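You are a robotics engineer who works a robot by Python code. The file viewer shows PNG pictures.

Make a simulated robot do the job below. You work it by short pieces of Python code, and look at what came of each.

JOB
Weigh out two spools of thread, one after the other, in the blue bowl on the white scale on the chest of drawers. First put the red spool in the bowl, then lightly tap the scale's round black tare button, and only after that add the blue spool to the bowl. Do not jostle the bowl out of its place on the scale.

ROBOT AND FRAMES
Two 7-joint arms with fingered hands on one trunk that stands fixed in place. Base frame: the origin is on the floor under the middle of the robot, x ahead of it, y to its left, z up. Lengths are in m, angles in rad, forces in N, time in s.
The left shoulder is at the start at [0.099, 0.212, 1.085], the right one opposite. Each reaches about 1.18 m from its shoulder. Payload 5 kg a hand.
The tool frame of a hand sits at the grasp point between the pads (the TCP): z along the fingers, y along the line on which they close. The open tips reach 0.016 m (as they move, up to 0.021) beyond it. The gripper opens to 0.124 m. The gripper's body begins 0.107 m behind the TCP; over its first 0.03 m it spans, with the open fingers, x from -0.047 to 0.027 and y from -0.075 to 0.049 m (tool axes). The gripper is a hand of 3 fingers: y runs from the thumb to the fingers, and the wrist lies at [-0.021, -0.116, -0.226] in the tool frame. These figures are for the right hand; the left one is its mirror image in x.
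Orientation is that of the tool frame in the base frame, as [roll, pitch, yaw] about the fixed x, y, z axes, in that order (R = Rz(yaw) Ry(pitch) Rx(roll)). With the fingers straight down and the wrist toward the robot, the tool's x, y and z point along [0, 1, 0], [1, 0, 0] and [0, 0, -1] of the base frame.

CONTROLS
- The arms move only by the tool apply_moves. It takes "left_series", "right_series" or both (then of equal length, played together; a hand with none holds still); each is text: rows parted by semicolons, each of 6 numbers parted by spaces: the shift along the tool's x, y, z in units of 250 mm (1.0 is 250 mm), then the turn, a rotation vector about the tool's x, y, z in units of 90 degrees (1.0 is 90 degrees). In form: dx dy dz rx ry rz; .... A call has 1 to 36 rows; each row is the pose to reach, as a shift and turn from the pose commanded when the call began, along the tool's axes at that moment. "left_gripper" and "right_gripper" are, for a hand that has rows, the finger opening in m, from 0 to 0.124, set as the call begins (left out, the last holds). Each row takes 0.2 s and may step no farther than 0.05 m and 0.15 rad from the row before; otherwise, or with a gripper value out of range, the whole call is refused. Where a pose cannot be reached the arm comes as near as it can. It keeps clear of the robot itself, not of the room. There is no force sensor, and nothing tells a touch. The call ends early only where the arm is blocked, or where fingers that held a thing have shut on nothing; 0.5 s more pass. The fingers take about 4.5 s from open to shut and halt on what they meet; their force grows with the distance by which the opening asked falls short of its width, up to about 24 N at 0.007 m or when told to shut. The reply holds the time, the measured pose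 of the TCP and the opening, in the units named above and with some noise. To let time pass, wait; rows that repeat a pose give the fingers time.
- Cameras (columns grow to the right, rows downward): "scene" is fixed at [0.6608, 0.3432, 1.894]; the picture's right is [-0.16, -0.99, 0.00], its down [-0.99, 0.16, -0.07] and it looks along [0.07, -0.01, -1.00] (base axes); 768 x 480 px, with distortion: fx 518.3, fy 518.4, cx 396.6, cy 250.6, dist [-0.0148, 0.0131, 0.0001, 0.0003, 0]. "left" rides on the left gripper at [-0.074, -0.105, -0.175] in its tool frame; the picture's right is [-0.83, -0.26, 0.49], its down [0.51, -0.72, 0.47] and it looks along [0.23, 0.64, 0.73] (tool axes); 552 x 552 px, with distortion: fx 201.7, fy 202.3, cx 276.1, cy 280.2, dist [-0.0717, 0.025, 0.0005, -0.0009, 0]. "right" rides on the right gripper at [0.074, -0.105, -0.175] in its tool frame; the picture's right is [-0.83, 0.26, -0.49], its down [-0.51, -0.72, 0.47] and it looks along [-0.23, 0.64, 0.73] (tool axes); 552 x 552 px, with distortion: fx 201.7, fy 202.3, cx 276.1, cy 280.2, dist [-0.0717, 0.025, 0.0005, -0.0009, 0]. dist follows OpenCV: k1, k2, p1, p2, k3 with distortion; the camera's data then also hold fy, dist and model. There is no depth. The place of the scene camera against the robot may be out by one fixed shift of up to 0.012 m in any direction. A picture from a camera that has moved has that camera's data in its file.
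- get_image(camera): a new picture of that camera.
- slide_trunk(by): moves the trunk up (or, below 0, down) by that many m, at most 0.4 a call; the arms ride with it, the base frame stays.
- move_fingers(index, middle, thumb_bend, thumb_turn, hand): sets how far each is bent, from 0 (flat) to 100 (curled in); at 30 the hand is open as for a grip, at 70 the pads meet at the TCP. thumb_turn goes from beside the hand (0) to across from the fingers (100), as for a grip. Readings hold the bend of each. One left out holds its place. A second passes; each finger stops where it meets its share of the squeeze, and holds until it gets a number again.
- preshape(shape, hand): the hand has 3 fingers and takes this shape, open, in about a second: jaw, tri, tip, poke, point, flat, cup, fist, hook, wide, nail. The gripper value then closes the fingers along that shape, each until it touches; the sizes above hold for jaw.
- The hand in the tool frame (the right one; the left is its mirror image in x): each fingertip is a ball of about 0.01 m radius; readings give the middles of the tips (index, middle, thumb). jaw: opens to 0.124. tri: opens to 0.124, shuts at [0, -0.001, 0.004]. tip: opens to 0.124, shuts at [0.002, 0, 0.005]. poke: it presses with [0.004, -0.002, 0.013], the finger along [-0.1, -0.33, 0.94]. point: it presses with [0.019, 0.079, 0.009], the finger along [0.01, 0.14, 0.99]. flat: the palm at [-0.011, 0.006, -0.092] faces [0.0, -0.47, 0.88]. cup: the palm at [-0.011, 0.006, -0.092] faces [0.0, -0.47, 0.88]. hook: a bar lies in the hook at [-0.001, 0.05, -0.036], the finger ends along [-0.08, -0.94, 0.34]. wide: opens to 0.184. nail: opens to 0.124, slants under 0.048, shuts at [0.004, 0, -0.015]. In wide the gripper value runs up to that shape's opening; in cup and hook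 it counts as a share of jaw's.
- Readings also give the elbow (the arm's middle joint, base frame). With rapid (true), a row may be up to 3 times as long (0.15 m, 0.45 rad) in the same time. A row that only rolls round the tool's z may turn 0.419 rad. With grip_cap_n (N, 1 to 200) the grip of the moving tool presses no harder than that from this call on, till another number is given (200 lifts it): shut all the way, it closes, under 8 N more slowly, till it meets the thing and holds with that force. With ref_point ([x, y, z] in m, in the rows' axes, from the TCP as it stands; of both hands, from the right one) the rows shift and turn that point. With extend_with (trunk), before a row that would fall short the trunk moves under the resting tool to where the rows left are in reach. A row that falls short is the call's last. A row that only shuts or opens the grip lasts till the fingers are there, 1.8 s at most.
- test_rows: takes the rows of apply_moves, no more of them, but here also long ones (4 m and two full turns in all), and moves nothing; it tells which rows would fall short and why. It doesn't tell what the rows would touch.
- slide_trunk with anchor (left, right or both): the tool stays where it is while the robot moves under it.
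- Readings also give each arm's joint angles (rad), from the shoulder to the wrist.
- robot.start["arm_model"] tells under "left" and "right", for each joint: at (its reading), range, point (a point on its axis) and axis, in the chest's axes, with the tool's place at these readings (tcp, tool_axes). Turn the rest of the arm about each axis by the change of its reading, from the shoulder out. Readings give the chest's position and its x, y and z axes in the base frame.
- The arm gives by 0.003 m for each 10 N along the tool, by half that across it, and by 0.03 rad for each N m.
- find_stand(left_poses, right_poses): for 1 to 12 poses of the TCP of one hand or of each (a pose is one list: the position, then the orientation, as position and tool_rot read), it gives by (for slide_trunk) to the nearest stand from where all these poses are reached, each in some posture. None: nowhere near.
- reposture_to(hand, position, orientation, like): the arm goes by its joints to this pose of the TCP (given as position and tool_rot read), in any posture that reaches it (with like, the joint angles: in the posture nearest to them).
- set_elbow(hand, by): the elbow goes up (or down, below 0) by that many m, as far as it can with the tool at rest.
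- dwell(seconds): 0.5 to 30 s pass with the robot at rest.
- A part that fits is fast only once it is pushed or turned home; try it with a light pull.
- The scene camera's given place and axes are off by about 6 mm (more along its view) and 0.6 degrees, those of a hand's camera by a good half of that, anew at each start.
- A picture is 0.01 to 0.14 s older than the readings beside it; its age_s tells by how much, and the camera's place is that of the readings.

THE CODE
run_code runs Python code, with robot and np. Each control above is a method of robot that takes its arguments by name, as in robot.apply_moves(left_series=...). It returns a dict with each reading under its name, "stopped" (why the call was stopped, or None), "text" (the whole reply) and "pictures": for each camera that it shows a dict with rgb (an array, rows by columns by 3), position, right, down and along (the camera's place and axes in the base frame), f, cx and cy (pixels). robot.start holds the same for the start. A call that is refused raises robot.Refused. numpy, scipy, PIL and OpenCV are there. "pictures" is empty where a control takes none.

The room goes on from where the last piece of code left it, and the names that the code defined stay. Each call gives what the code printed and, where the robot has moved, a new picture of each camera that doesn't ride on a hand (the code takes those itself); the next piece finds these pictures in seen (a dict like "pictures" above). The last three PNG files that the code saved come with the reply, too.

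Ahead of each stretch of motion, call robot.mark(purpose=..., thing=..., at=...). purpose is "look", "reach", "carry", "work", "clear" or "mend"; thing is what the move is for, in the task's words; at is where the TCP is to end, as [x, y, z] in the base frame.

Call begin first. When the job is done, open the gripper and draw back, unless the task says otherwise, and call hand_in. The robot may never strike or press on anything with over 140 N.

Request:
begin()

```text
The code runs in /workdir/runs/start0.
clock: 0.0
left_position: [0.5478, 0.6261, 1.0772]
left_tool_rot: [3.141, 0.001, 1.571]
left_finger_gap: 0.1236
left_shape: jaw
left_bend: [30.0, 30.0, 30.0, 97.0]
left_fingertips: [[-0.0094, 0.0718, 0.0046], [0.0164, 0.0707, 0.0046], [0.0003, -0.0715, 0.0016]]
left_joint angles: [0.443, 1.349, 0.904, 1.913, 1.45, -1.674, 0.166]
left_elbow: [0.1062, 0.6863, 1.0043]
right_position: [0.6431, 0.0155, 1.1232]
right_tool_rot: [3.14, -0.002, 1.571]
right_finger_gap: 0.124
right_shape: jaw
right_bend: [30.0, 30.0, 30.0, 97.0]
right_fingertips: [[0.0088, 0.071, 0.0037], [-0.0163, 0.0722, 0.0049], [0.0002, -0.072, 0.002]]
right_joint angles: [2.396, 0.51, -1.164, 2.042, -1.857, 1.892, -1.738]
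right_elbow: [0.5241, -0.417, 1.184]
trunk travel left (down, up): [-0.274, 0.289]
chest position: [0.0829, -0.0007, 1.0968]
chest axes: [[0.8069, 0.0002, -0.5906], [-0.0002, 1.0, 0.0], [0.5906, 0.0001, 0.8069]]
at 0 s; pictures: scene
```

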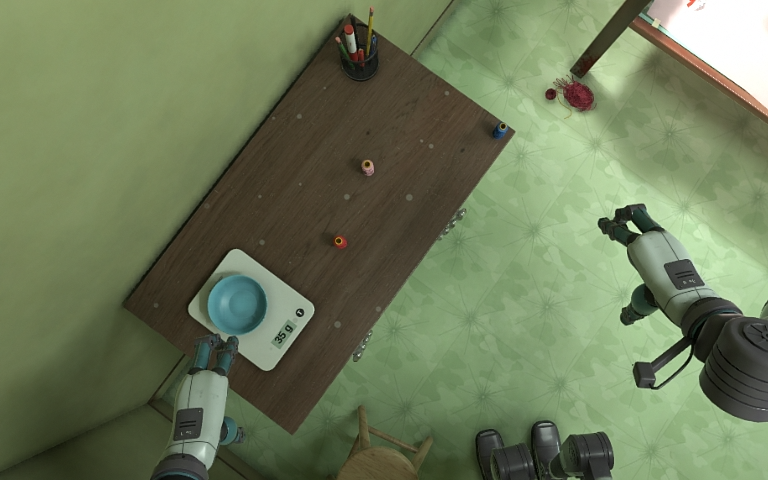

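```python
import numpy as np, cv2
from PIL import Image
print(robot.start.keys())
print(robot.start['arm_model'])
P={}
for c in ['scene','left','right']:
    r=robot.get_image(camera=c)
    p=r['pictures'][c]; P[c]=p
    print(c,{k:v for k,v in p.items() if k!='rgb'})
    Image.fromarray(p['rgb']).resize((p['rgb'].shape[1]*2,p['rgb'].shape[0]*2),Image.LANCZOS).save(c+'0.png')
print(r['text'])
```

```text
dict_keys(['stopped', 'text', 'clock', 'left_position', 'left_tool_rot', 'left_finger_gap', 'left_shape', 'left_bend', 'left_fingertips', 'left_joint angles', 'left_elbow', 'right_position', 'right_tool_rot', 'right_finger_gap', 'right_shape', 'right_bend', 'right_fingertips', 'right_joint angles', 'right_elbow', 'trunk travel left (down, up)', 'chest position', 'chest axes', 'pictures', 'arm_model'])
{'left': {'at': [0.44314, 1.34931, 0.90408, 1.91218, 1.45019, -1.67377, 0.16563], 'range': [[-1.15192, 2.96706], [-0.40143, 2.56563], [-2.56563, 2.56563], [0.03491, 2.51327], [-2.86234, 2.86234], [-2.00713, 2.00713], [-3.00197, 3.00197]], 'point': [[0.02, 0.1279, 0.0], [0.02, 0.2117, 0.0], [0.0335, 0.3517, -0.0285], [0.0733, 0.6846, -0.0605], [0.1054, 0.6966, 0.0812], [0.161, 0.6473, 0.3721], [0.2137, 0.6473, 0.3562]], 'axis': [[0.0, -1.0, 0.0], [0.9034, 0.0, 0.4288], [-0.0942, -0.9756, 0.1984], [0.9686, -0.1358, -0.208], [-0.1851, 0.164, -0.9689], [-0.0479, -0.9863, -0.1578], [-0.9573, 0.0003, 0.2889]], 'slides': [False, False, False, False, False, False, False], 'tcp': [0.3876, 0.6259, 0.2586], 'tool_axes': [[0.0003, 1.0, 0.0], [0.8069, -0.0002, 0.5907], [0.5907, -0.0002, -0.8069]]}, 'right': {'at': [2.39581, 0.51016, -1.16448, 2.04204, -1.85773, 1.89141, -1.73765], 'range': [[-1.15192, 2.96706], [-0.40143, 2.56563], [-2.56563, 2.56563], [0.03491, 2.51327], [-2.86234, 2.86234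], [-2.00713, 2.00713], [-3.00197, 3.00197]], 'point': [[0.02, -0.128, 0.0], [0.02, -0.2117, 0.0], [0.105, -0.2818, 0.092], [0.3038, -0.4165, 0.3281], [0.2867, -0.2868, 0.3925], [0.2097, -0.0058, 0.4651], [0.2624, -0.0058, 0.4492]], 'axis': [[0.0, -1.0, 0.0], [0.7346, 0.0, -0.6785], [0.5921, -0.4883, 0.6411], [-0.8057, -0.3449, 0.4815], [-0.2563, 0.9359, 0.2415], [-0.2841, 0.1659, -0.9443], [0.9576, -0.0002, -0.2881]], 'slides': [False, False, False, False, False, False, False], 'tcp': [0.4365, 0.0155, 0.3517], 'tool_axes': [[0.0001, 1.0, -0.0002], [0.8064, 0.0, 0.5914], [0.5914, -0.0002, -0.8064]]}}
scene {'position': array([0.6608, 0.3432, 1.894 ]), 'right': array([-0.1554, -0.9878,  0.    ]), 'down': array([-0.9857,  0.1551, -0.0661]), 'along': array([ 0.0653, -0.0103, -0.9978]), 'f': 518.3, 'cx': 396.6, 'cy': 250.6, 'fy': 518.4, 'dist': array([-0.0148,  0.0131,  0.0001,  0.0003,  0.    ]), 'model': 'radial', 'age_s': 0.117}
left {'position': array([0.4433, 0.5519, 1.2514]), 'right': array([-0.2618, -0.8305, -0.4916]), 'down': array([-0.7214,  0.5067, -0.4719]), 'along': array([ 0.6411,  0.2311, -0.7318]), 'f': 201.7, 'cx': 276.1, 'cy': 280.2, 'fy': 202.3, 'dist': array([-0.0717,  0.025 ,  0.0005, -0.0009,  0.    ]), 'model': 'radial', 'age_s': 0.024}
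right {'position': array([0.5379, 0.0905, 1.2979]), 'right': array([ 0.261 , -0.8309,  0.4915]), 'down': array([-0.7211, -0.5063, -0.4729]), 'along': array([ 0.6417, -0.2311, -0.7313]), 'f': 201.7, 'cx': 276.1, 'cy': 280.2, 'fy': 202.3, 'dist': array([-0.0717,  0.025 ,  0.0005, -0.0009,  0.    ]), 'model': 'radial', 'age_s': 0.048}
taken
at 0 s; pictures: scene0.png, left0.png, right0.png
```

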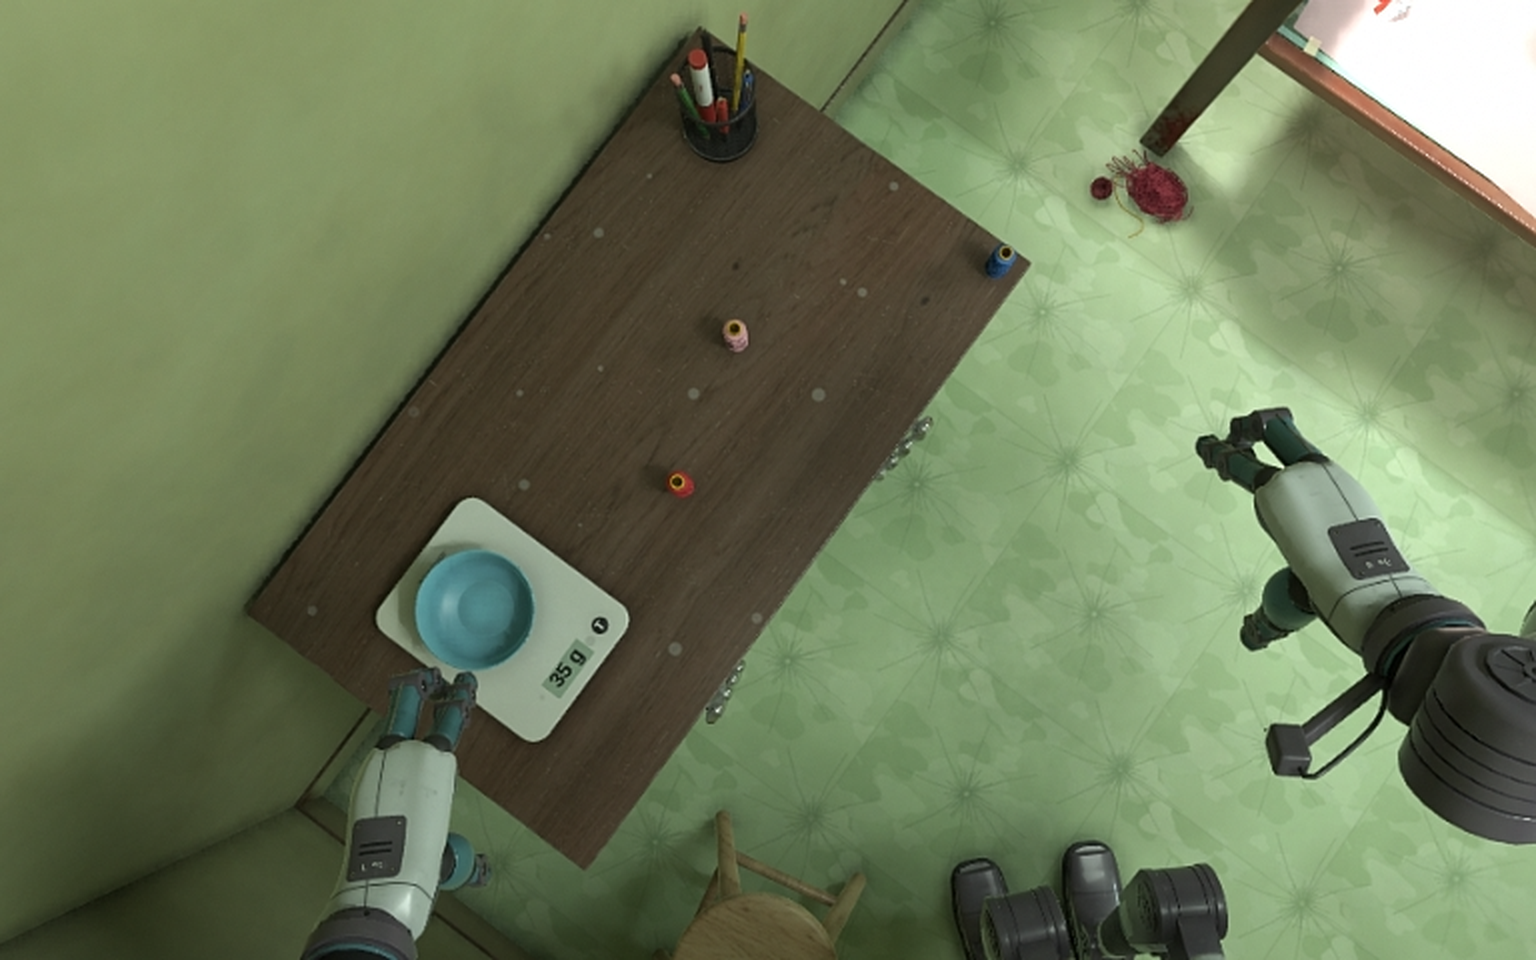

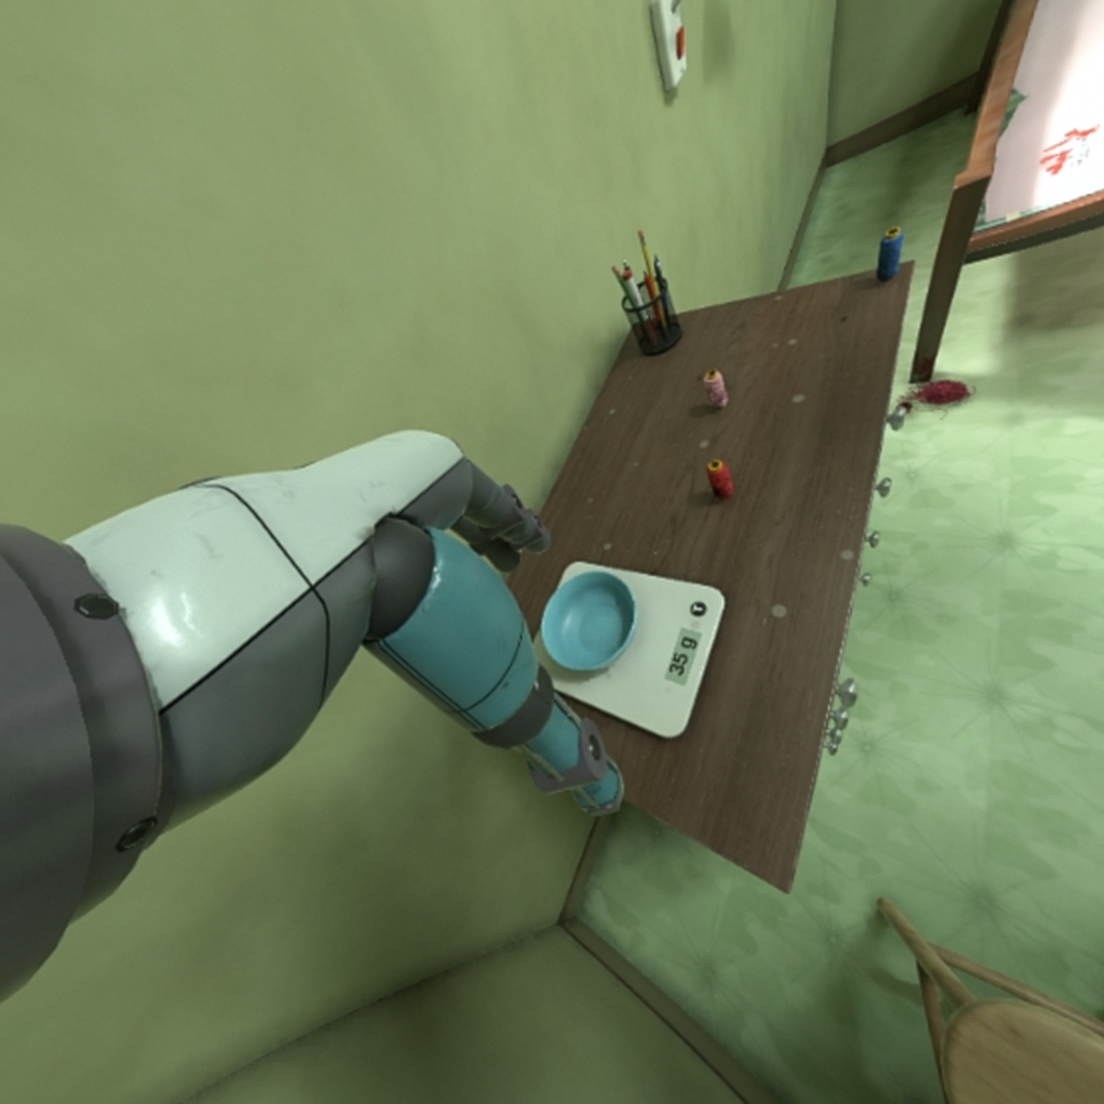

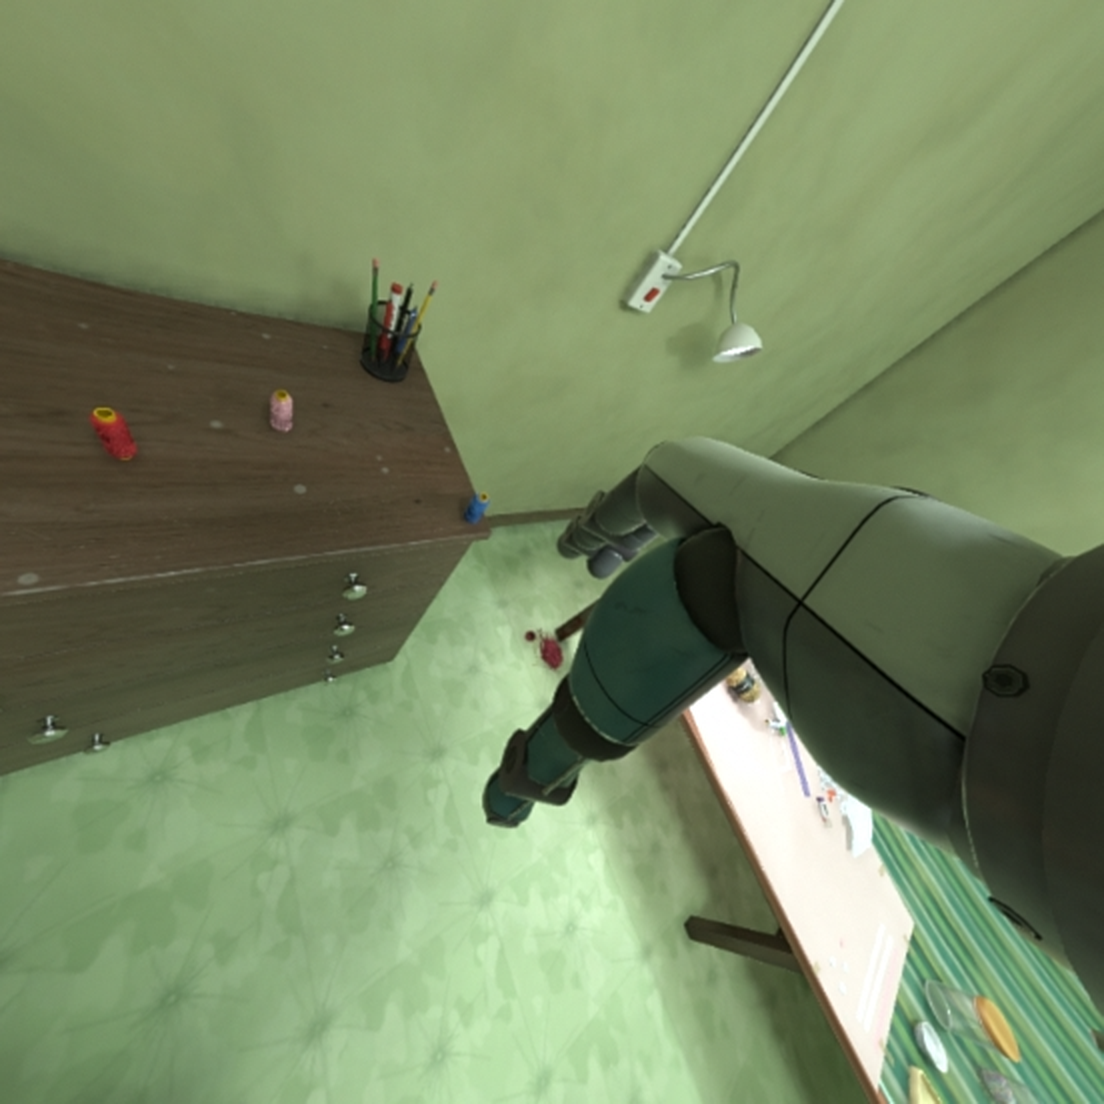

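```python
def ray(p,u,v):
    K=np.array([[p['f'],0,p['cx']],[0,p.get('fy',p['f']),p['cy']],[0,0,1]])
    n=cv2.undistortPointsIter(np.array([[[u,v]]],float),K,np.array(p['dist'],float),None,None,(3,100,1e-9))[0,0]
    d=n[0]*np.array(p['right'])+n[1]*np.array(p['down'])+np.array(p['along'])
    return np.array(p['position']),d/np.linalg.norm(d)
def proj(p,X):
    K=np.array([[p['f'],0,p['cx']],[0,p.get('fy',p['f']),p['cy']],[0,0,1]])
    X=np.atleast_2d(X)-np.array(p['position'])
    C=X@np.array([p['right'],p['down'],p['along']]).T
    uv,_=cv2.projectPoints(C,np.zeros(3),np.zeros(3),K,np.array(p['dist'],float))
    return uv[:,0]
def tri(obs):
    A=np.zeros((3,3));b=np.zeros(3);rs=[]
    for p,u,v in obs:
        o,d=ray(p,u,v);M=np.eye(3)-np.outer(d,d);A+=M;b+=M@o;rs.append((o,M))
    X=np.linalg.solve(A,b)
    return X.round(4),[round(float(np.linalg.norm(M@(X-o))),4) for o,M in rs]
def onz(p,u,v,z):
    o,d=ray(p,u,v);return (o+d*(z-o[2])/d[2]).round(4)
from PIL import ImageDraw
def crop(p,u,v,h=20,s=10,marks=()):
    u0,v0=int(u-h),int(v-h)
    im=Image.fromarray(p['rgb']).crop((u0,v0,u0+2*h,v0+2*h)).resize((2*h*s,2*h*s),Image.BICUBIC)
    d=ImageDraw.Draw(im)
    st=5 if h<=25 else (10 if h<=60 else 20)
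    for x in range(u0,u0+2*h):
        if x%st==0:
            X=(x-u0+.5)*s;d.line([X,0,X,6],fill='white');d.text((X-8,7),str(x),fill='white')
    for y in range(v0,v0+2*h):
        if y%st==0:
            Y=(y-v0+.5)*s;d.line([0,Y,6,Y],fill='white');d.text((8,Y-5),str(y),fill='white')
    for m in marks:
        X=(m[0]-u0+.5)*s;Y=(m[1]-v0+.5)*s;d.ellipse([X-1.5,Y-1.5,X+1.5,Y+1.5],fill=(0,255,0))
    return im
def sheet(ims,n,name):
    w,h=ims[0].size
    S=Image.new('RGB',(w*n,h*((len(ims)+n-1)//n)))
    for i,m in enumerate(ims):S.paste(m,((i%n)*w,(i//n)*h))
    S.save(name)
S,L,R=P['scene'],P['left'],P['right']
sheet([crop(S,340,242),crop(L,360,240),crop(R,57,217),crop(S,500,130),crop(L,445,127),crop(R,238,254),crop(S,368,168),crop(L,358,194),crop(R,141,205)],3,'a.png')
sheet([crop(S,252,310,70,6),crop(L,315,325,70,6)],2,'b.png')
```

```text
at 0 s; pictures: a.png, b.png
```

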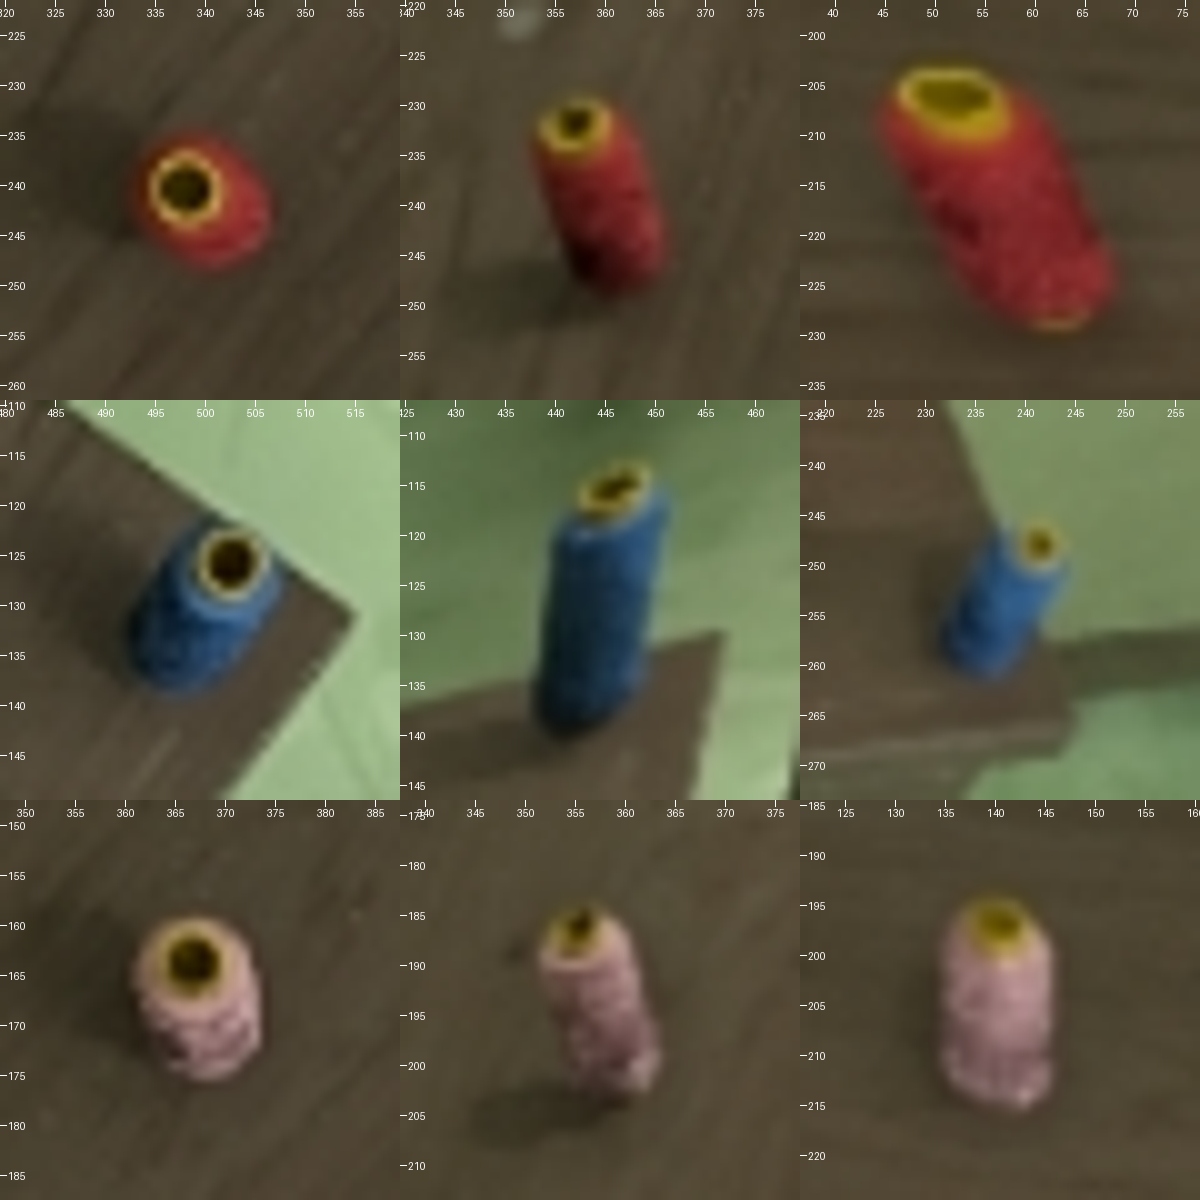

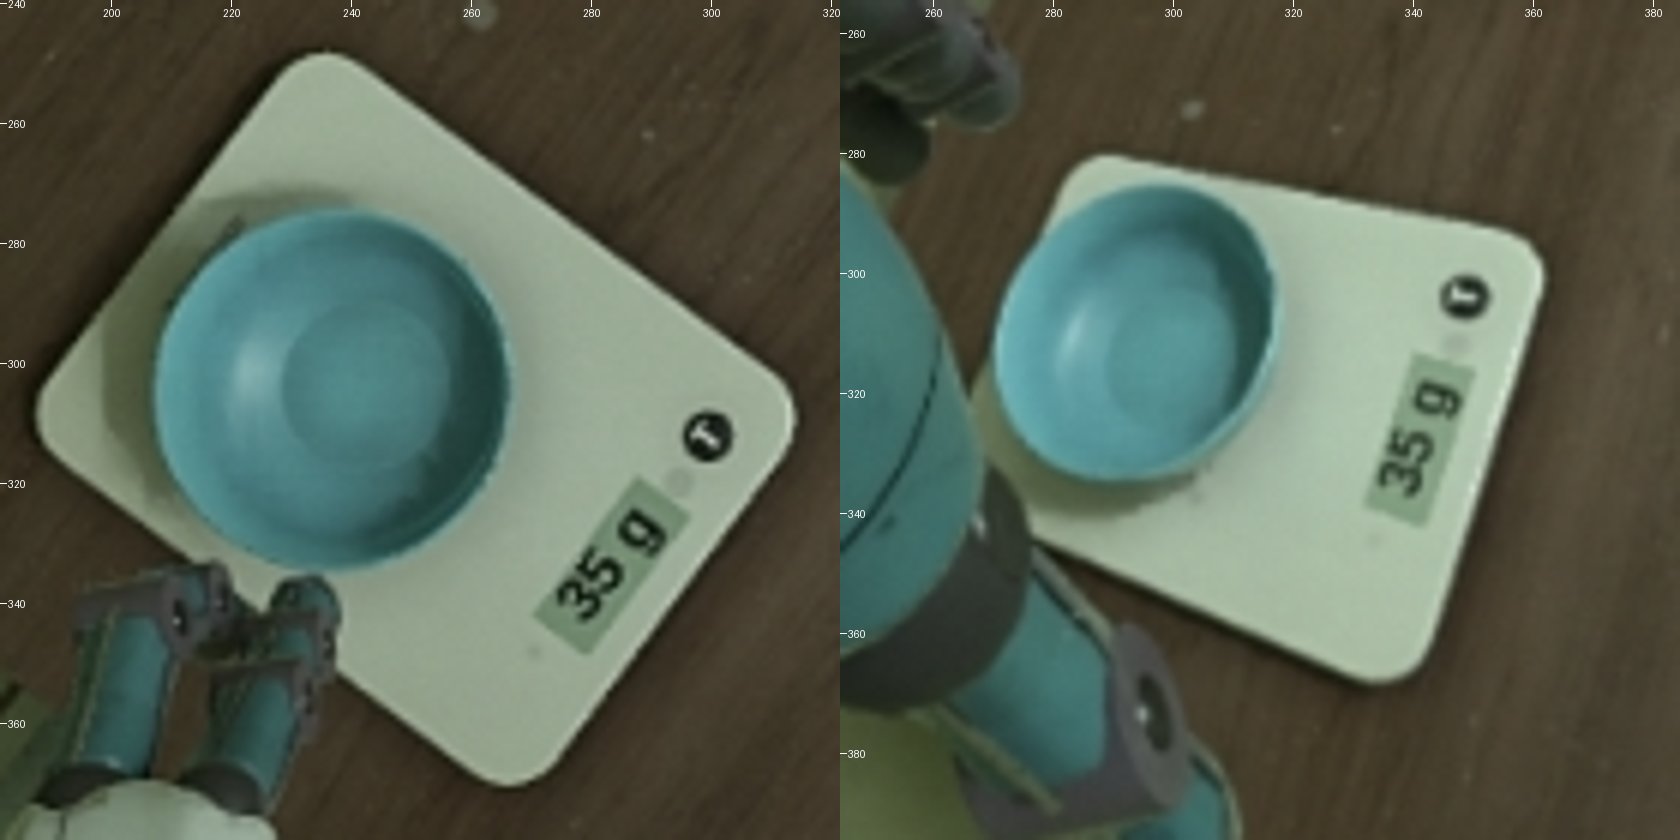

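```python
from scipy.spatial.transform import Rotation as Rot
from scipy.optimize import least_squares
def cen(p,u,v,h=5,sign=1):
    g=p['rgb'].astype(float)[:,:,1]*sign
    for _ in range(2):
        ui,vi=int(round(u)),int(round(v))
        w=g[vi-h:vi+h+1,ui-h:ui+h+1]
        bg=np.median(np.r_[w[0],w[-1],w[:,0],w[:,-1]]); w=w-bg; w=np.clip(w-0.4*w.max(),0,None)
        yy,xx=np.mgrid[-h:h+1,-h:h+1]
        u=ui+(w*xx).sum()/w.sum(); v=vi+(w*yy).sum()/w.sum()
    return round(u,2),round(v,2)
cams={'S':S,'L':L,'R':R}
sp={'A':{'S':(818.5,395),'L':(797.5,398.5),'R':(300,489)},
'B':{'S':(693.5,393.5),'L':(704,443.5),'R':(216,424.5)},
'C':{'S':(862,292.5),'L':(793,342),'R':(384.5,470)},
'D':{'S':(675,648.5),'L':(778.5,611)},
'E':{'S':(756.5,618.5),'L':(846.5,554),'R':(28,579)},
'F':{'S':(524,484.5),'L':(607,546)},
'G':{'S':(598,232.5),'L':(612,411),'R':(266,336)}}
OB={}
for k,o in sp.items():
    OB[k]={c:(cen(cams[c],uv[0]/2-.25,uv[1]/2-.25,4 if k=='E' else 5) if not(k=='E') else (uv[0]/2-.25,uv[1]/2-.25)) for c,uv in o.items()}
OB['corner']={'S':(515.2,131),'L':(457,129.7),'R':(245,265)}
OB['red']={'S':(338,240.3),'L':(357,231.7),'R':(51.7,205.8)}
OB['blue']={'S':(502.5,125.6),'L':(445.8,115.2),'R':(241.5,247.7)}
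OB['pink']={'S':(366.8,163.7),'L':(355.4,186),'R':(140.3,196.8)}
OB['btn']={'S':(299.4,312.2),'L':(348.6,304)}
OB['bowlbot']={'S':(242.5,303.3),'L':(299.8,314.2)}
OB['d1']={'S':(287.8,318.8),'L':(340.2,313.3)}
OB['d2']={'S':(279,348.6),'L':(342,342.5)}
OB['d3']={'S':(270.4,341.8),'L':(331.9,339.2)}
OB['d4']={'S':(296.4,325.5),'L':(350.4,315.8)}
for k,o in OB.items():
    print(k,o,tri([(cams[c],*uv) for c,uv in o.items()]))
def adj(p,x):
    q=dict(p);Rm=Rot.from_rotvec(x[3:]).as_matrix()
    q['position']=np.array(p['position'])+x[:3]
    for a in('right','down','along'):q[a]=Rm@np.array(p[a])
    return q
names=list(OB)
X0=np.array([tri([(cams[c],*uv) for c,uv in OB[k].items()])[0] for k in names])
flat=['A','B','C','D','E','F','G','corner']
def res(x):
    cs={c:adj(cams[c],x[6*i:6*i+6]) for i,c in enumerate('SLR')}
    X=x[19:].reshape(-1,3);r=[]
    for k,Xi in zip(names,X):
        for c,uv in OB[k].items(): r+=list((proj(cs[c],Xi)[0]-uv)/0.4)
        if k in flat:r.append((Xi[2]-x[18])/0.0003)
    r+=list(x[:3]/np.array([.007,.007,.01]))+list(x[3:6]/.008)
    for i in(1,2):r+=list(x[6*i:6*i+3]/.003)+list(x[6*i+3:6*i+6]/.005)
    return np.array(r)
so=least_squares(res,np.r_[np.zeros(18),0.8,X0.ravel()])
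print(so.cost,so.x[:18].reshape(3,6).round(4),'z',so.x[18])
PT=dict(zip(names,so.x[19:].reshape(-1,3)))
for k in PT:print(k,PT[k].round(4))
Sa,La,Ra=[adj(cams[c],so.x[6*i:6*i+6]) for i,c in enumerate('SLR')]
```

```text
A {'S': (np.float64(408.76), np.float64(196.89)), 'L': (np.float64(398.72), np.float64(198.79)), 'R': (np.float64(149.65), np.float64(244.11))} (array([0.8415, 0.2904, 0.8159]), [0.0027, 0.003, 0.0012])
B {'S': (np.float64(346.38), np.float64(196.35)), 'L': (np.float64(351.55), np.float64(221.68)), 'R': (np.float64(107.62), np.float64(211.67))} (array([0.863 , 0.4193, 0.815 ]), [0.0024, 0.0024, 0.0016])
C {'S': (np.float64(430.7), np.float64(145.62)), 'L': (np.float64(395.7), np.float64(170.45)), 'R': (np.float64(192.08), np.float64(234.54))} (array([0.942 , 0.2282, 0.8166]), [0.0029, 0.0035, 0.0008])
D {'S': (np.float64(337.14), np.float64(324.02)), 'L': (np.float64(389.14), np.float64(305.08))} (array([0.6018, 0.4778, 0.8233]), [0.002, 0.002])
E {'S': (378.0, 309.0), 'L': (423.0, 276.75), 'R': (13.75, 289.25)} (array([0.6222, 0.3892, 0.8159]), [0.0045, 0.0032, 0.0025])
F {'S': (np.float64(261.68), np.float64(241.83)), 'L': (np.float64(303.26), np.float64(272.76))} (array([0.7929, 0.6071, 0.8196]), [0.0003, 0.0003])
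G {'S': (np.float64(298.79), np.float64(115.84)), 'L': (np.float64(305.55), np.float64(205.32)), 'R': (np.float64(132.54), np.float64(167.53))} (array([1.0493, 0.4936, 0.8139]), [0.0016, 0.002, 0.0013])
corner {'S': (515.2, 131), 'L': (457, 129.7), 'R': (245, 265)} (array([0.9444, 0.049 , 0.819 ]), [0.0043, 0.003, 0.0015])
red {'S': (338, 240.3), 'L': (357, 231.7), 'R': (51.7, 205.8)} (array([0.7682, 0.4442, 0.8757]), [0.0027, 0.0021, 0.002])
blue {'S': (502.5, 125.6), 'L': (445.8, 115.2), 'R': (241.5, 247.7)} (array([0.944 , 0.0871, 0.8781]), [0.0033, 0.004, 0.001])
pink {'S': (366.8, 163.7), 'L': (355.4, 186), 'R': (140.3, 196.8)} (array([0.9099, 0.3655, 0.8757]), [0.0022, 0.0027, 0.0011])
btn {'S': (299.4, 312.2), 'L': (348.6, 304)} (array([0.6374, 0.5465, 0.8428]), [0.001, 0.001])
bowlbot {'S': (242.5, 303.3), 'L': (299.8, 314.2)} (array([0.6725, 0.6553, 0.8442]), [0.001, 0.001])
d1 {'S': (287.8, 318.8), 'L': (340.2, 313.3)} (array([0.6278, 0.5714, 0.843 ]), [0.0009, 0.0009])
d2 {'S': (279, 348.6), 'L': (342, 342.5)} (array([0.5716, 0.5962, 0.8449]), [0.0002, 0.0002])
d3 {'S': (270.4, 341.8), 'L': (331.9, 339.2)} (array([0.5874, 0.612 , 0.842 ]), [0.0, 0.0])
d4 {'S': (296.4, 325.5), 'L': (350.4, 315.8)} (array([0.612 , 0.5558, 0.8444]), [0.0009, 0.0009])
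5.346059056386178 [[ 0.0023  0.0017 -0.0055  0.0007 -0.0052  0.0028]
 [-0.0002  0.0003  0.0001  0.0057  0.0017 -0.0006]
 [-0.0003 -0.0006  0.0004  0.0002 -0.0007 -0.0004]] z 0.808898992639557
A [0.8473 0.292  0.8089]
B [0.8687 0.4219 0.8089]
C [0.949  0.2292 0.8089]
D [0.6074 0.4797 0.8089]
E [0.6257 0.3915 0.8089]
F [0.8007 0.6112 0.8089]
G [1.0559 0.4967 0.8089]
corner [0.9526 0.0472 0.8089]
red [0.7728 0.4467 0.8706]
blue [0.9509 0.0868 0.8709]
pink [0.9158 0.3676 0.8703]
btn [0.644  0.5499 0.8276]
bowlbot [0.6795 0.6611 0.8302]
d1 [0.6344 0.5754 0.8268]
d2 [0.5773 0.6015 0.8245]
d3 [0.5935 0.6177 0.8226]
d4 [0.6183 0.5595 0.8278]
at 0 s; pictures: none, as the robot has not moved
```

```python
def bowl_edge(p,u,v,h=70):
    im=p['rgb'].astype(float)
    m=((im[:,:,2]-im[:,:,0])>14).astype(np.uint8)
    n,lab=cv2.connectedComponents(cv2.morphologyEx(m,cv2.MORPH_OPEN,np.ones((3,3))))
    mm=(lab==lab[int(v),int(u)]).astype(np.uint8)
    c=max(cv2.findContours(mm,cv2.RETR_EXTERNAL,cv2.CHAIN_APPROX_NONE)[0],key=len)[:,0].astype(float)
    return c
eS=bowl_edge(S,237,304);eL=bowl_edge(L,294,310)
def fitc(p,e,z):
    Q=np.array([onz(p,u,v,z) for u,v in e[::3]])[:,:2]
    s=least_squares(lambda x:np.linalg.norm(Q-x[:2],axis=1)-x[2],np.r_[Q.mean(0),.05],loss='soft_l1',f_scale=.001)
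    return s.x.round(4)
for z in(.86,.865,.87,.875,.88,.885):print(z,fitc(Sa,eS,z),fitc(La,eL,z))
print('top corners',[onz(Sa,*uv,.81) for uv in[(122,304),(349,14),(515,131),(292,434)]])
print('floor wall',[onz(Sa,*uv,0) for uv in[(152,401),(270,478)]])
from scipy.interpolate import CubicSpline, PchipInterpolator
def Rdown(yaw): return Rot.from_euler('xyz',[np.pi,0,np.pi/2+np.radians(yaw)])
cmd={'p':np.array(robot.start['left_position']),'R':Rot.from_euler('xyz',robot.start['left_tool_rot'])}
def bez(ctrl,n,ease=True):
    ctrl=np.array(ctrl,float);t=np.linspace(0,1,400)
    from scipy.special import comb
    k=len(ctrl)-1
    B=sum(comb(k,i)*((1-t)**(k-i)*t**i)[:,None]*ctrl[i] for i in range(k+1))
    s=np.r_[0,np.cumsum(np.linalg.norm(np.diff(B,axis=0),axis=1))]
    u=np.arange(1,n+1)/n
    if ease:u=0.5-0.5*np.cos(np.pi*u)
    if s[-1]<1e-9:return np.repeat(ctrl[:1],n,0),u
    return np.array([np.interp(u*s[-1],s,B[:,j]) for j in range(3)]).T,u
def mkrows(ctrl,n,R1=None,ease=True):
    pts,u=bez([cmd['p']]+list(ctrl),n,ease)
    rv=np.zeros(3) if R1 is None else (cmd['R'].inv()*R1).as_rotvec()
    rows=[np.r_[cmd['R'].inv().apply(q-cmd['p'])/.25,rv*a/(np.pi/2)] for q,a in zip(pts,u)]
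    st=np.linalg.norm(np.diff(np.vstack([cmd['p'],pts]),axis=0),axis=1).max()
    assert st<.05,st
    return '; '.join(' '.join('%.5f'%x for x in r) for r in rows),pts
def show(r):
    print({k:r[k] for k in['stopped','clock','left_position','left_tool_rot','left_finger_gap','left_fingertips','left_elbow','left_joint angles','right_position'] if k in r})
def go(ctrl,n,R1=None,ease=True,**kw):
    s,pts=mkrows(ctrl,n,R1,ease)
    r=robot.apply_moves(left_series=s,**kw)
    cmd['p']=pts[-1].copy()
    if R1 is not None:cmd['R']=R1
    show(r);return r
def eul(y):return list(Rdown(y).as_euler('xyz'))
print(robot.find_stand(left_poses=[[.772,.442,.853]+eul(0),[.68,.66,.875]+eul(0),[.644,.55,.84]+eul(0),[.95,.085,.853]+eul(-20)])['text'])
s,pts=mkrows([[.72,.485,1.05],[.771,.442,.93]],12,Rdown(0))
print(robot.test_rows(left_series=s)['text'])
```

```text
0.86 [0.6785 0.6633 0.0597] [0.6842 0.663  0.0614]
0.865 [0.6784 0.6618 0.0594] [0.6811 0.6616 0.0606]
0.87 [0.6784 0.6602 0.0591] [0.6781 0.6602 0.0598]
0.875 [0.6783 0.6587 0.0588] [0.675  0.6588 0.059 ]
0.88 [0.6782 0.6571 0.0585] [0.6719 0.6573 0.0583]
0.885 [0.6781 0.6556 0.0582] [0.6688 0.6559 0.0575]
top corners [array([0.7165, 0.9162, 0.81  ]), array([1.262 , 0.3582, 0.81  ]), array([0.9525, 0.0475, 0.81  ]), array([0.4013, 0.6028, 0.81  ])]
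floor wall [array([0.3954, 1.2786, 0.    ]), array([0.0648, 0.8954, 0.    ])]
by: 0.0
every row is in reach
left fingertips at the last pose, as now bent (base frame): [[0.843, 0.433, 0.925], [0.843, 0.458, 0.924], [0.7, 0.442, 0.928]]
at 0 s; pictures: scene
```

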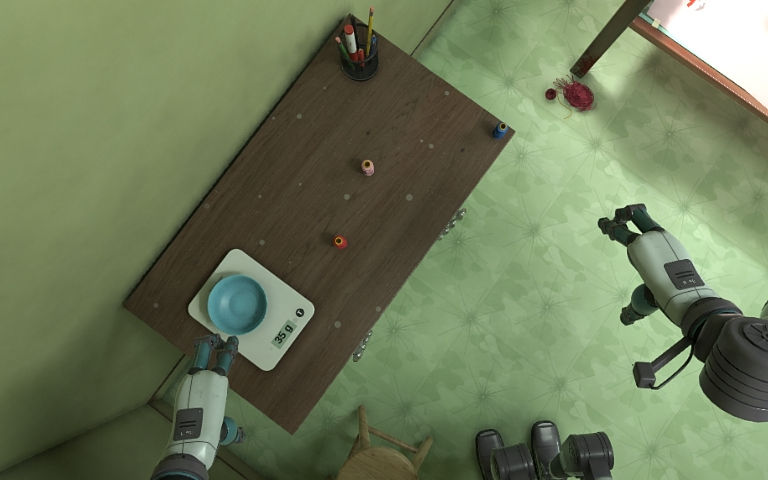

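```python
robot.mark(purpose='reach',thing='red spool',at=[.772,.443,.853])
r=go([[.76,.452,1.05],[.771,.442,.92]],13,Rdown(0),left_gripper=0.065)
L1=robot.get_image(camera='left')['pictures']['left']
Image.fromarray(L1['rgb']).resize((1104,1104),Image.LANCZOS).save('l.png')
for k in PT:print(k,proj(L1,PT[k]).round(1))
```

```text
{'stopped': None, 'clock': 3.0, 'left_position': [0.7718, 0.4404, 0.918], 'left_tool_rot': [-3.14, 0.001, 1.571], 'left_finger_gap': 0.0643, 'left_fingertips': [[-0.0081, 0.0422, 0.0054], [0.0147, 0.0413, 0.0047], [0.0007, -0.0435, 0.0028]], 'left_elbow': [0.2603, 0.641, 1.2303], 'left_joint angles': [-0.061, 1.993, 0.593, 1.847, 1.436, -0.81, 0.703], 'right_position': [0.6433, 0.0155, 1.1232]}
A [[375.6 257.7]]
B [[299.6 289. ]]
C [[374.9 203. ]]
D [[335.2 507.3]]
E [[407.3 458.9]]
F [[220.6 370.8]]
G [[247.3 246.3]]
corner [[474.4 138.5]]
red [[288.2 335. ]]
blue [[458.  114.3]]
pink [[303.1 233.6]]
btn [[262.4 481.7]]
bowlbot [[191.6 467.9]]
d1 [[246.7 498.3]]
d2 [[235.4 595.4]]
d3 [[223.7 564.7]]
d4 [[260.1 516.5]]
at 3 s; pictures: scene, l.png
```

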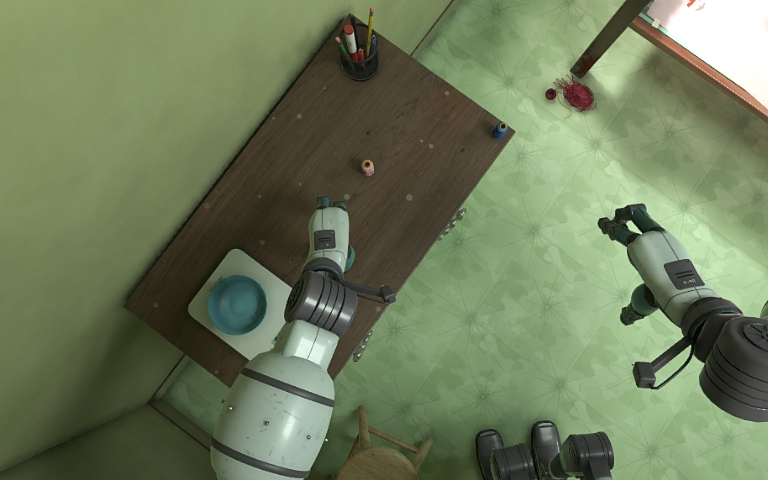

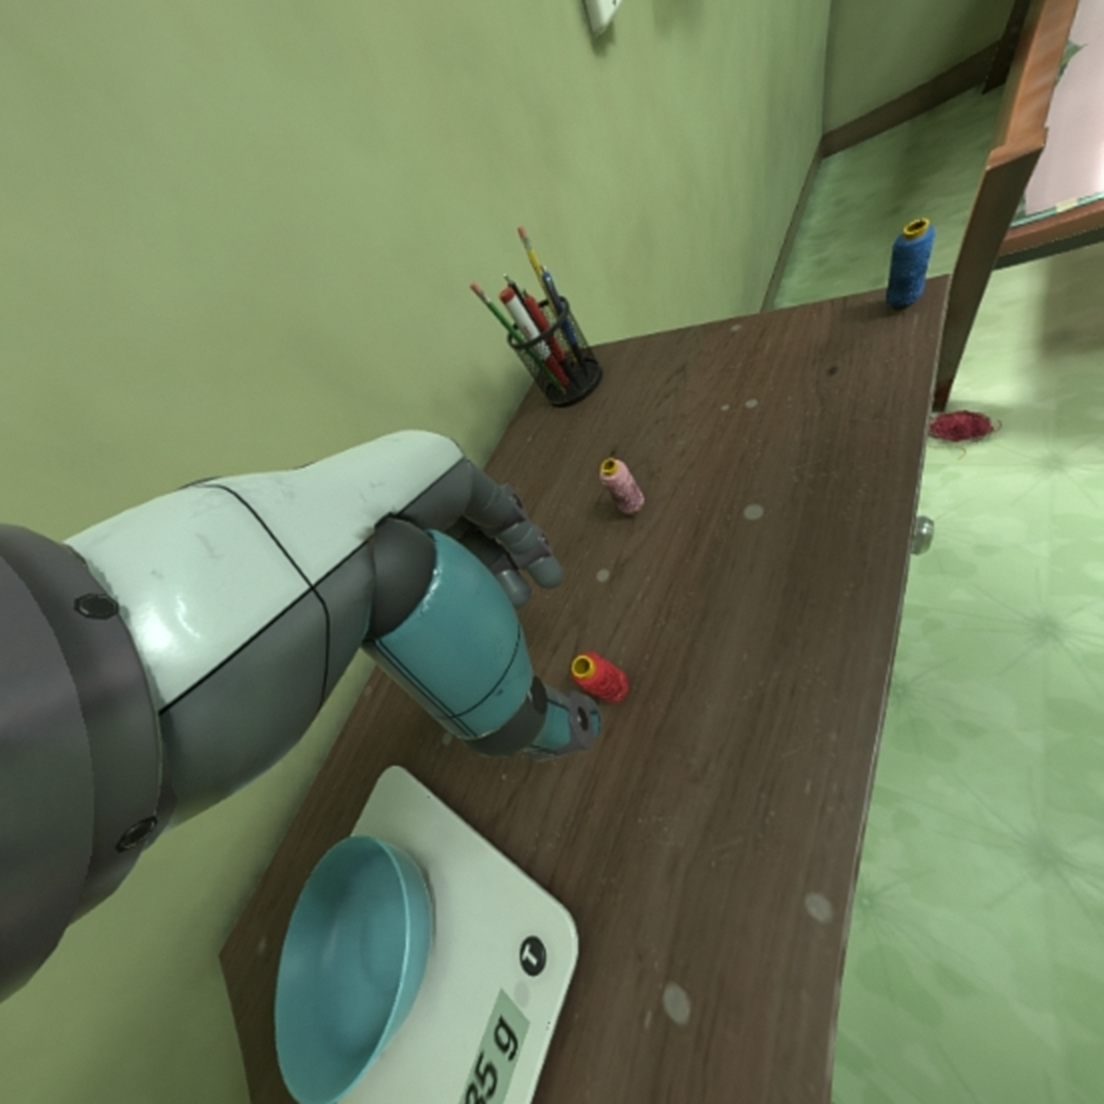

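```python
print({k:v for k,v in L1.items() if k!='rgb'})
sheet([crop(L1,299,338),crop(L1,266,478),crop(L1,455,130),crop(L1,310,242),crop(L1,257,502),crop(L1,470,140)],3,'a.png')
```

```text
{'position': array([0.6659, 0.3662, 1.0936]), 'right': array([-0.2612, -0.8302, -0.4925]), 'down': array([-0.723 ,  0.5064, -0.4699]), 'along': array([ 0.6396,  0.2333, -0.7325]), 'f': 201.7, 'cx': 276.1, 'cy': 280.2, 'fy': 202.3, 'dist': array([-0.0717,  0.025 ,  0.0005, -0.0009,  0.    ]), 'model': 'radial', 'age_s': 0.044}
at 3 s; pictures: a.png
```

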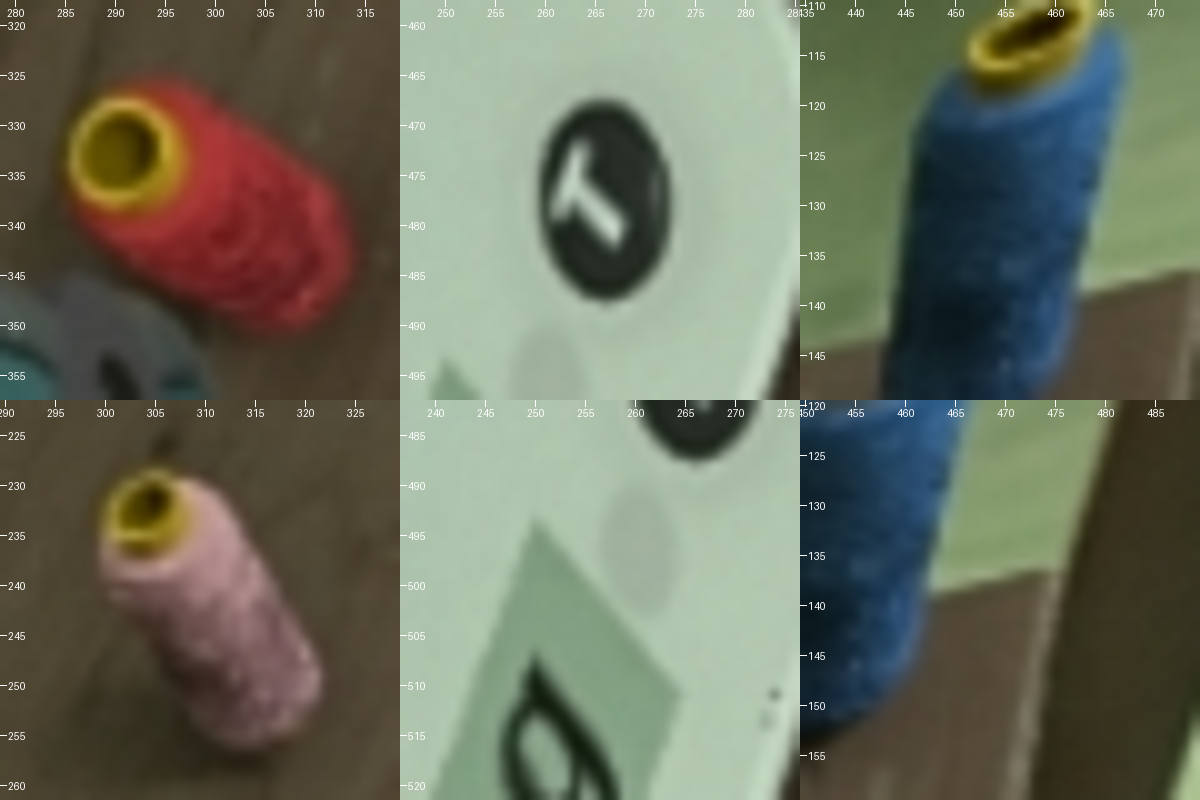

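```python
cams['L1']=L1
for k,uv,h in[('A',(753,512),8),('B',(602,575.5),6),('C',(751,403.5),5),('D',(677,1003),14),('E',(818,907),12)]:
    OB[k]['L1']=cen(L1,uv[0]/2-.25,uv[1]/2-.25,h)
OB['E']['S']=cen(S,378,309,4);OB['E']['L']=cen(L,423,276.7,4)
OB['red']['L1']=(290.5,332.6);OB['btn']['L1']=(265.9,477.4);OB['blue']['L1']=(457.7,112.8);OB['pink']['L1']=(304,232)
OB['d1']['L1']=(250,493);OB['d4']['L1']=(264.7,510.8);OB['corner']['L1']=(474.3,136.6)
def adjc(p,x):
    M=np.array([p['right'],p['down'],p['along']]).T
    return adj(p,np.r_[M@x[:3],M@x[3:]])
def BA(verbose=True):
    names=list(OB);Ls=[c for c in cams if c[0]=='L']
    X0=np.array([tri([(cams[c],*uv) for c,uv in OB[k].items()])[0] for k in names])
    n0=20+6*len(Ls)
    def cs_(x):
        cs={'S':adj(S,x[:6]),'R':adj(R,x[12:18])}
        for i,c in enumerate(Ls):cs[c]=adj(adjc(cams[c],x[6:12]),x[20+6*i:26+6*i])
        return cs
    def res(x):
        cs=cs_(x);X=x[n0:].reshape(-1,3);r=[]
        for k,Xi in zip(names,X):
            for c,uv in OB[k].items(): r+=list((proj(cs[c],Xi)[0]-uv)/(0.6 if k in('corner','E','bowlbot') else 0.3))
            if k in flat:r.append((Xi[2]-x[18])/0.0003)
            if k in('d1','d2','d3','d4'):r.append((Xi[2]-x[19])/0.0003)
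        r+=list(x[:3]/np.array([.007,.007,.01]))+list(x[3:6]/.008)
        for i in(1,2):r+=list(x[6*i:6*i+3]/.0025)+list(x[6*i+3:6*i+6]/.005)
        for i in range(len(Ls)):r+=list(x[20+6*i:23+6*i]/.0005)+list(x[23+6*i:26+6*i]/.0015)
        return np.array(r)
    so=least_squares(res,np.r_[np.zeros(18),0.81,.83,np.zeros(6*len(Ls)),X0.ravel()],x_scale=.001)
    sd=np.sqrt(np.diag(np.linalg.inv(so.jac.T@so.jac)))
    PT=dict(zip(names,so.x[n0:].reshape(-1,3)))
    print(so.cost,len(so.fun)-len(so.x),so.x[:18].reshape(3,6).round(4),'z',so.x[18:20],sd[18:20]);print(so.x[20:n0].reshape(-1,6).round(4))
    for k,s in zip(names,sd[n0:].reshape(-1,3)):
        if len(k)>1:print(k,PT[k].round(4),s.round(4))
    return PT,cs_(so.x),so.x
PT,CS,XX=BA()
eL1=bowl_edge(L1,175,480)
for z in(.865,.87,.875,.88):print(z,fitc(CS['S'],eS,z),fitc(CS['L'],eL,z),fitc(CS['L1'],eL1,z))
print(tri([(L,*OB['red']['L']),(L1,*OB['red']['L1'])]),tri([(L,*OB['btn']['L']),(L1,*OB['btn']['L1'])]))
def tips(r):
    return np.array(r['left_position'])+Rot.from_euler('xyz',r['left_tool_rot']).apply(np.array(r['left_fingertips']))
def ball(p,X,rad=.01):
    d=X-p['position'];d/=np.linalg.norm(d);a=np.cross(d,[0,0,1]);a/=np.linalg.norm(a);b=np.cross(d,a)
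    t=np.linspace(0,6.28,24)
    return list(proj(p,X+rad*(np.cos(t)[:,None]*a+np.sin(t)[:,None]*b)))
def circ(p,X,rad):
    t=np.linspace(0,6.28,24)
    return list(proj(p,np.array(X)+rad*np.c_[np.cos(t),np.sin(t),0*t]))
c=CS['L1']
crop(L1,280,325,55,9,sum([ball(c,t) for t in tips(r)],[])+circ(c,np.r_[PT['red'][:2],XX[18]+.006],.012)).save('a.png')
```

```text
9.919028113213392 69 [[ 0.0033  0.0013  0.0013  0.0009 -0.0058  0.0036]
 [-0.0015  0.0014  0.0004 -0.0029 -0.0023  0.0048]
 [-0.0001 -0.0022  0.0001 -0.0017 -0.0023 -0.    ]] z [0.80378116 0.82163699] [0.00234568 0.00230843]
[[ 0.0001 -0.     -0.0001  0.0007 -0.      0.0005]
 [-0.0001  0.0001  0.0001 -0.0002  0.0002 -0.0006]]
corner [0.9578 0.0441 0.8038] [0.0029 0.0026 0.0024]
red [0.7756 0.4476 0.8661] [0.0022 0.0021 0.0023]
blue [0.9562 0.0841 0.866 ] [0.0027 0.0024 0.0024]
pink [0.9202 0.3679 0.8662] [0.0025 0.0021 0.0024]
btn [0.6455 0.5518 0.8226] [0.0022 0.0022 0.0024]
bowlbot [0.6812 0.6641 0.8262] [0.0027 0.0026 0.0044]
d1 [0.6363 0.578  0.8217] [0.0022 0.0022 0.0023]
d2 [0.5779 0.6037 0.8216] [0.0023 0.0022 0.0023]
d3 [0.5939 0.6196 0.8216] [0.0023 0.0022 0.0023]
d4 [0.6194 0.5615 0.8217] [0.0022 0.0022 0.0023]
0.865 [0.68   0.6637 0.0598] [0.6806 0.6634 0.0605] [0.6802 0.659  0.0642]
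0.87 [0.68   0.6621 0.0595] [0.6775 0.662  0.0597] [0.6799 0.6526 0.0628]
0.875 [0.6799 0.6606 0.0592] [0.6744 0.6606 0.059 ] [0.6795 0.6462 0.0613]
0.88 [0.6798 0.659  0.0589] [0.6713 0.6592 0.0582] [0.6792 0.6399 0.0599]
(array([0.7755, 0.4436, 0.8686]), [0.0003, 0.0003]) (array([0.6467, 0.5471, 0.8236]), [0.0004, 0.0004])
at 3 s; pictures: a.png
```

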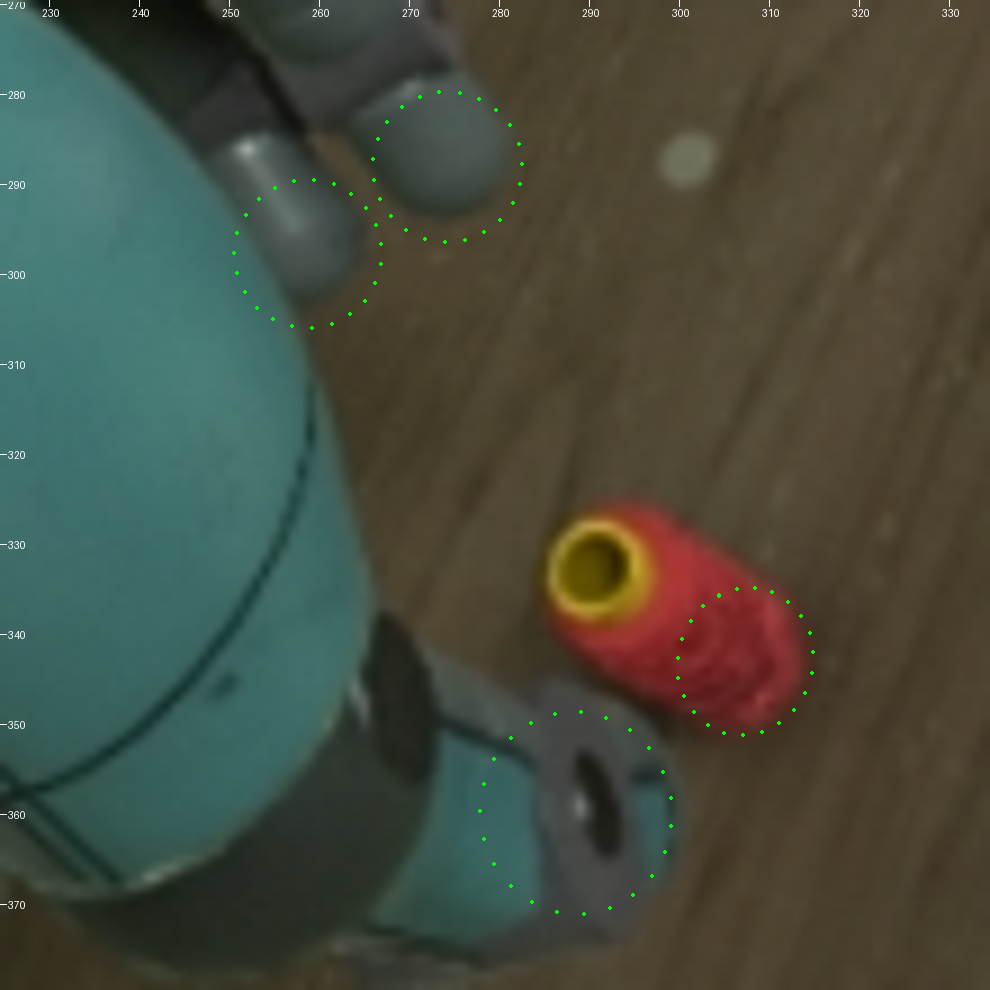

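```python
robot.mark(purpose='reach',thing='red spool',at=[.7745,.4445,.848])
r=go([[.7745,.4455,.89],[.7745,.4455,.849]],5)
g=robot.get_image(camera='left');L2=g['pictures']['left'];print(L2['position'])
c=adjc(L2,XX[6:12])
crop(L2,280,325,55,9,sum([ball(c,t) for t in tips(r)],[])+circ(c,np.r_[PT['red'][:2],XX[18]+.006],.012)+circ(c,PT['red'],.0072)).save('a.png')
Image.fromarray(L2['rgb']).resize((1104,1104),Image.LANCZOS).save('l.png')
print(tips(r))
```

```text
{'stopped': None, 'clock': 4.4, 'left_position': [0.7763, 0.4459, 0.8467], 'left_tool_rot': [3.141, 0.001, 1.571], 'left_finger_gap': 0.0643, 'left_fingertips': [[-0.0081, 0.0422, 0.0054], [0.0147, 0.0413, 0.0047], [0.0007, -0.0435, 0.0028]], 'left_elbow': [0.2758, 0.64, 1.2116], 'left_joint angles': [-0.168, 2.005, 0.559, 1.838, 1.328, -0.696, 0.785], 'right_position': [0.6432, 0.0155, 1.1233]}
[0.6707 0.3709 1.0228]
[[0.81850484 0.43780322 0.84133311]
 [0.81759978 0.46060373 0.84200978]
 [0.73280153 0.44658831 0.84387352]]
at 4 s; pictures: scene, a.png, l.png
```

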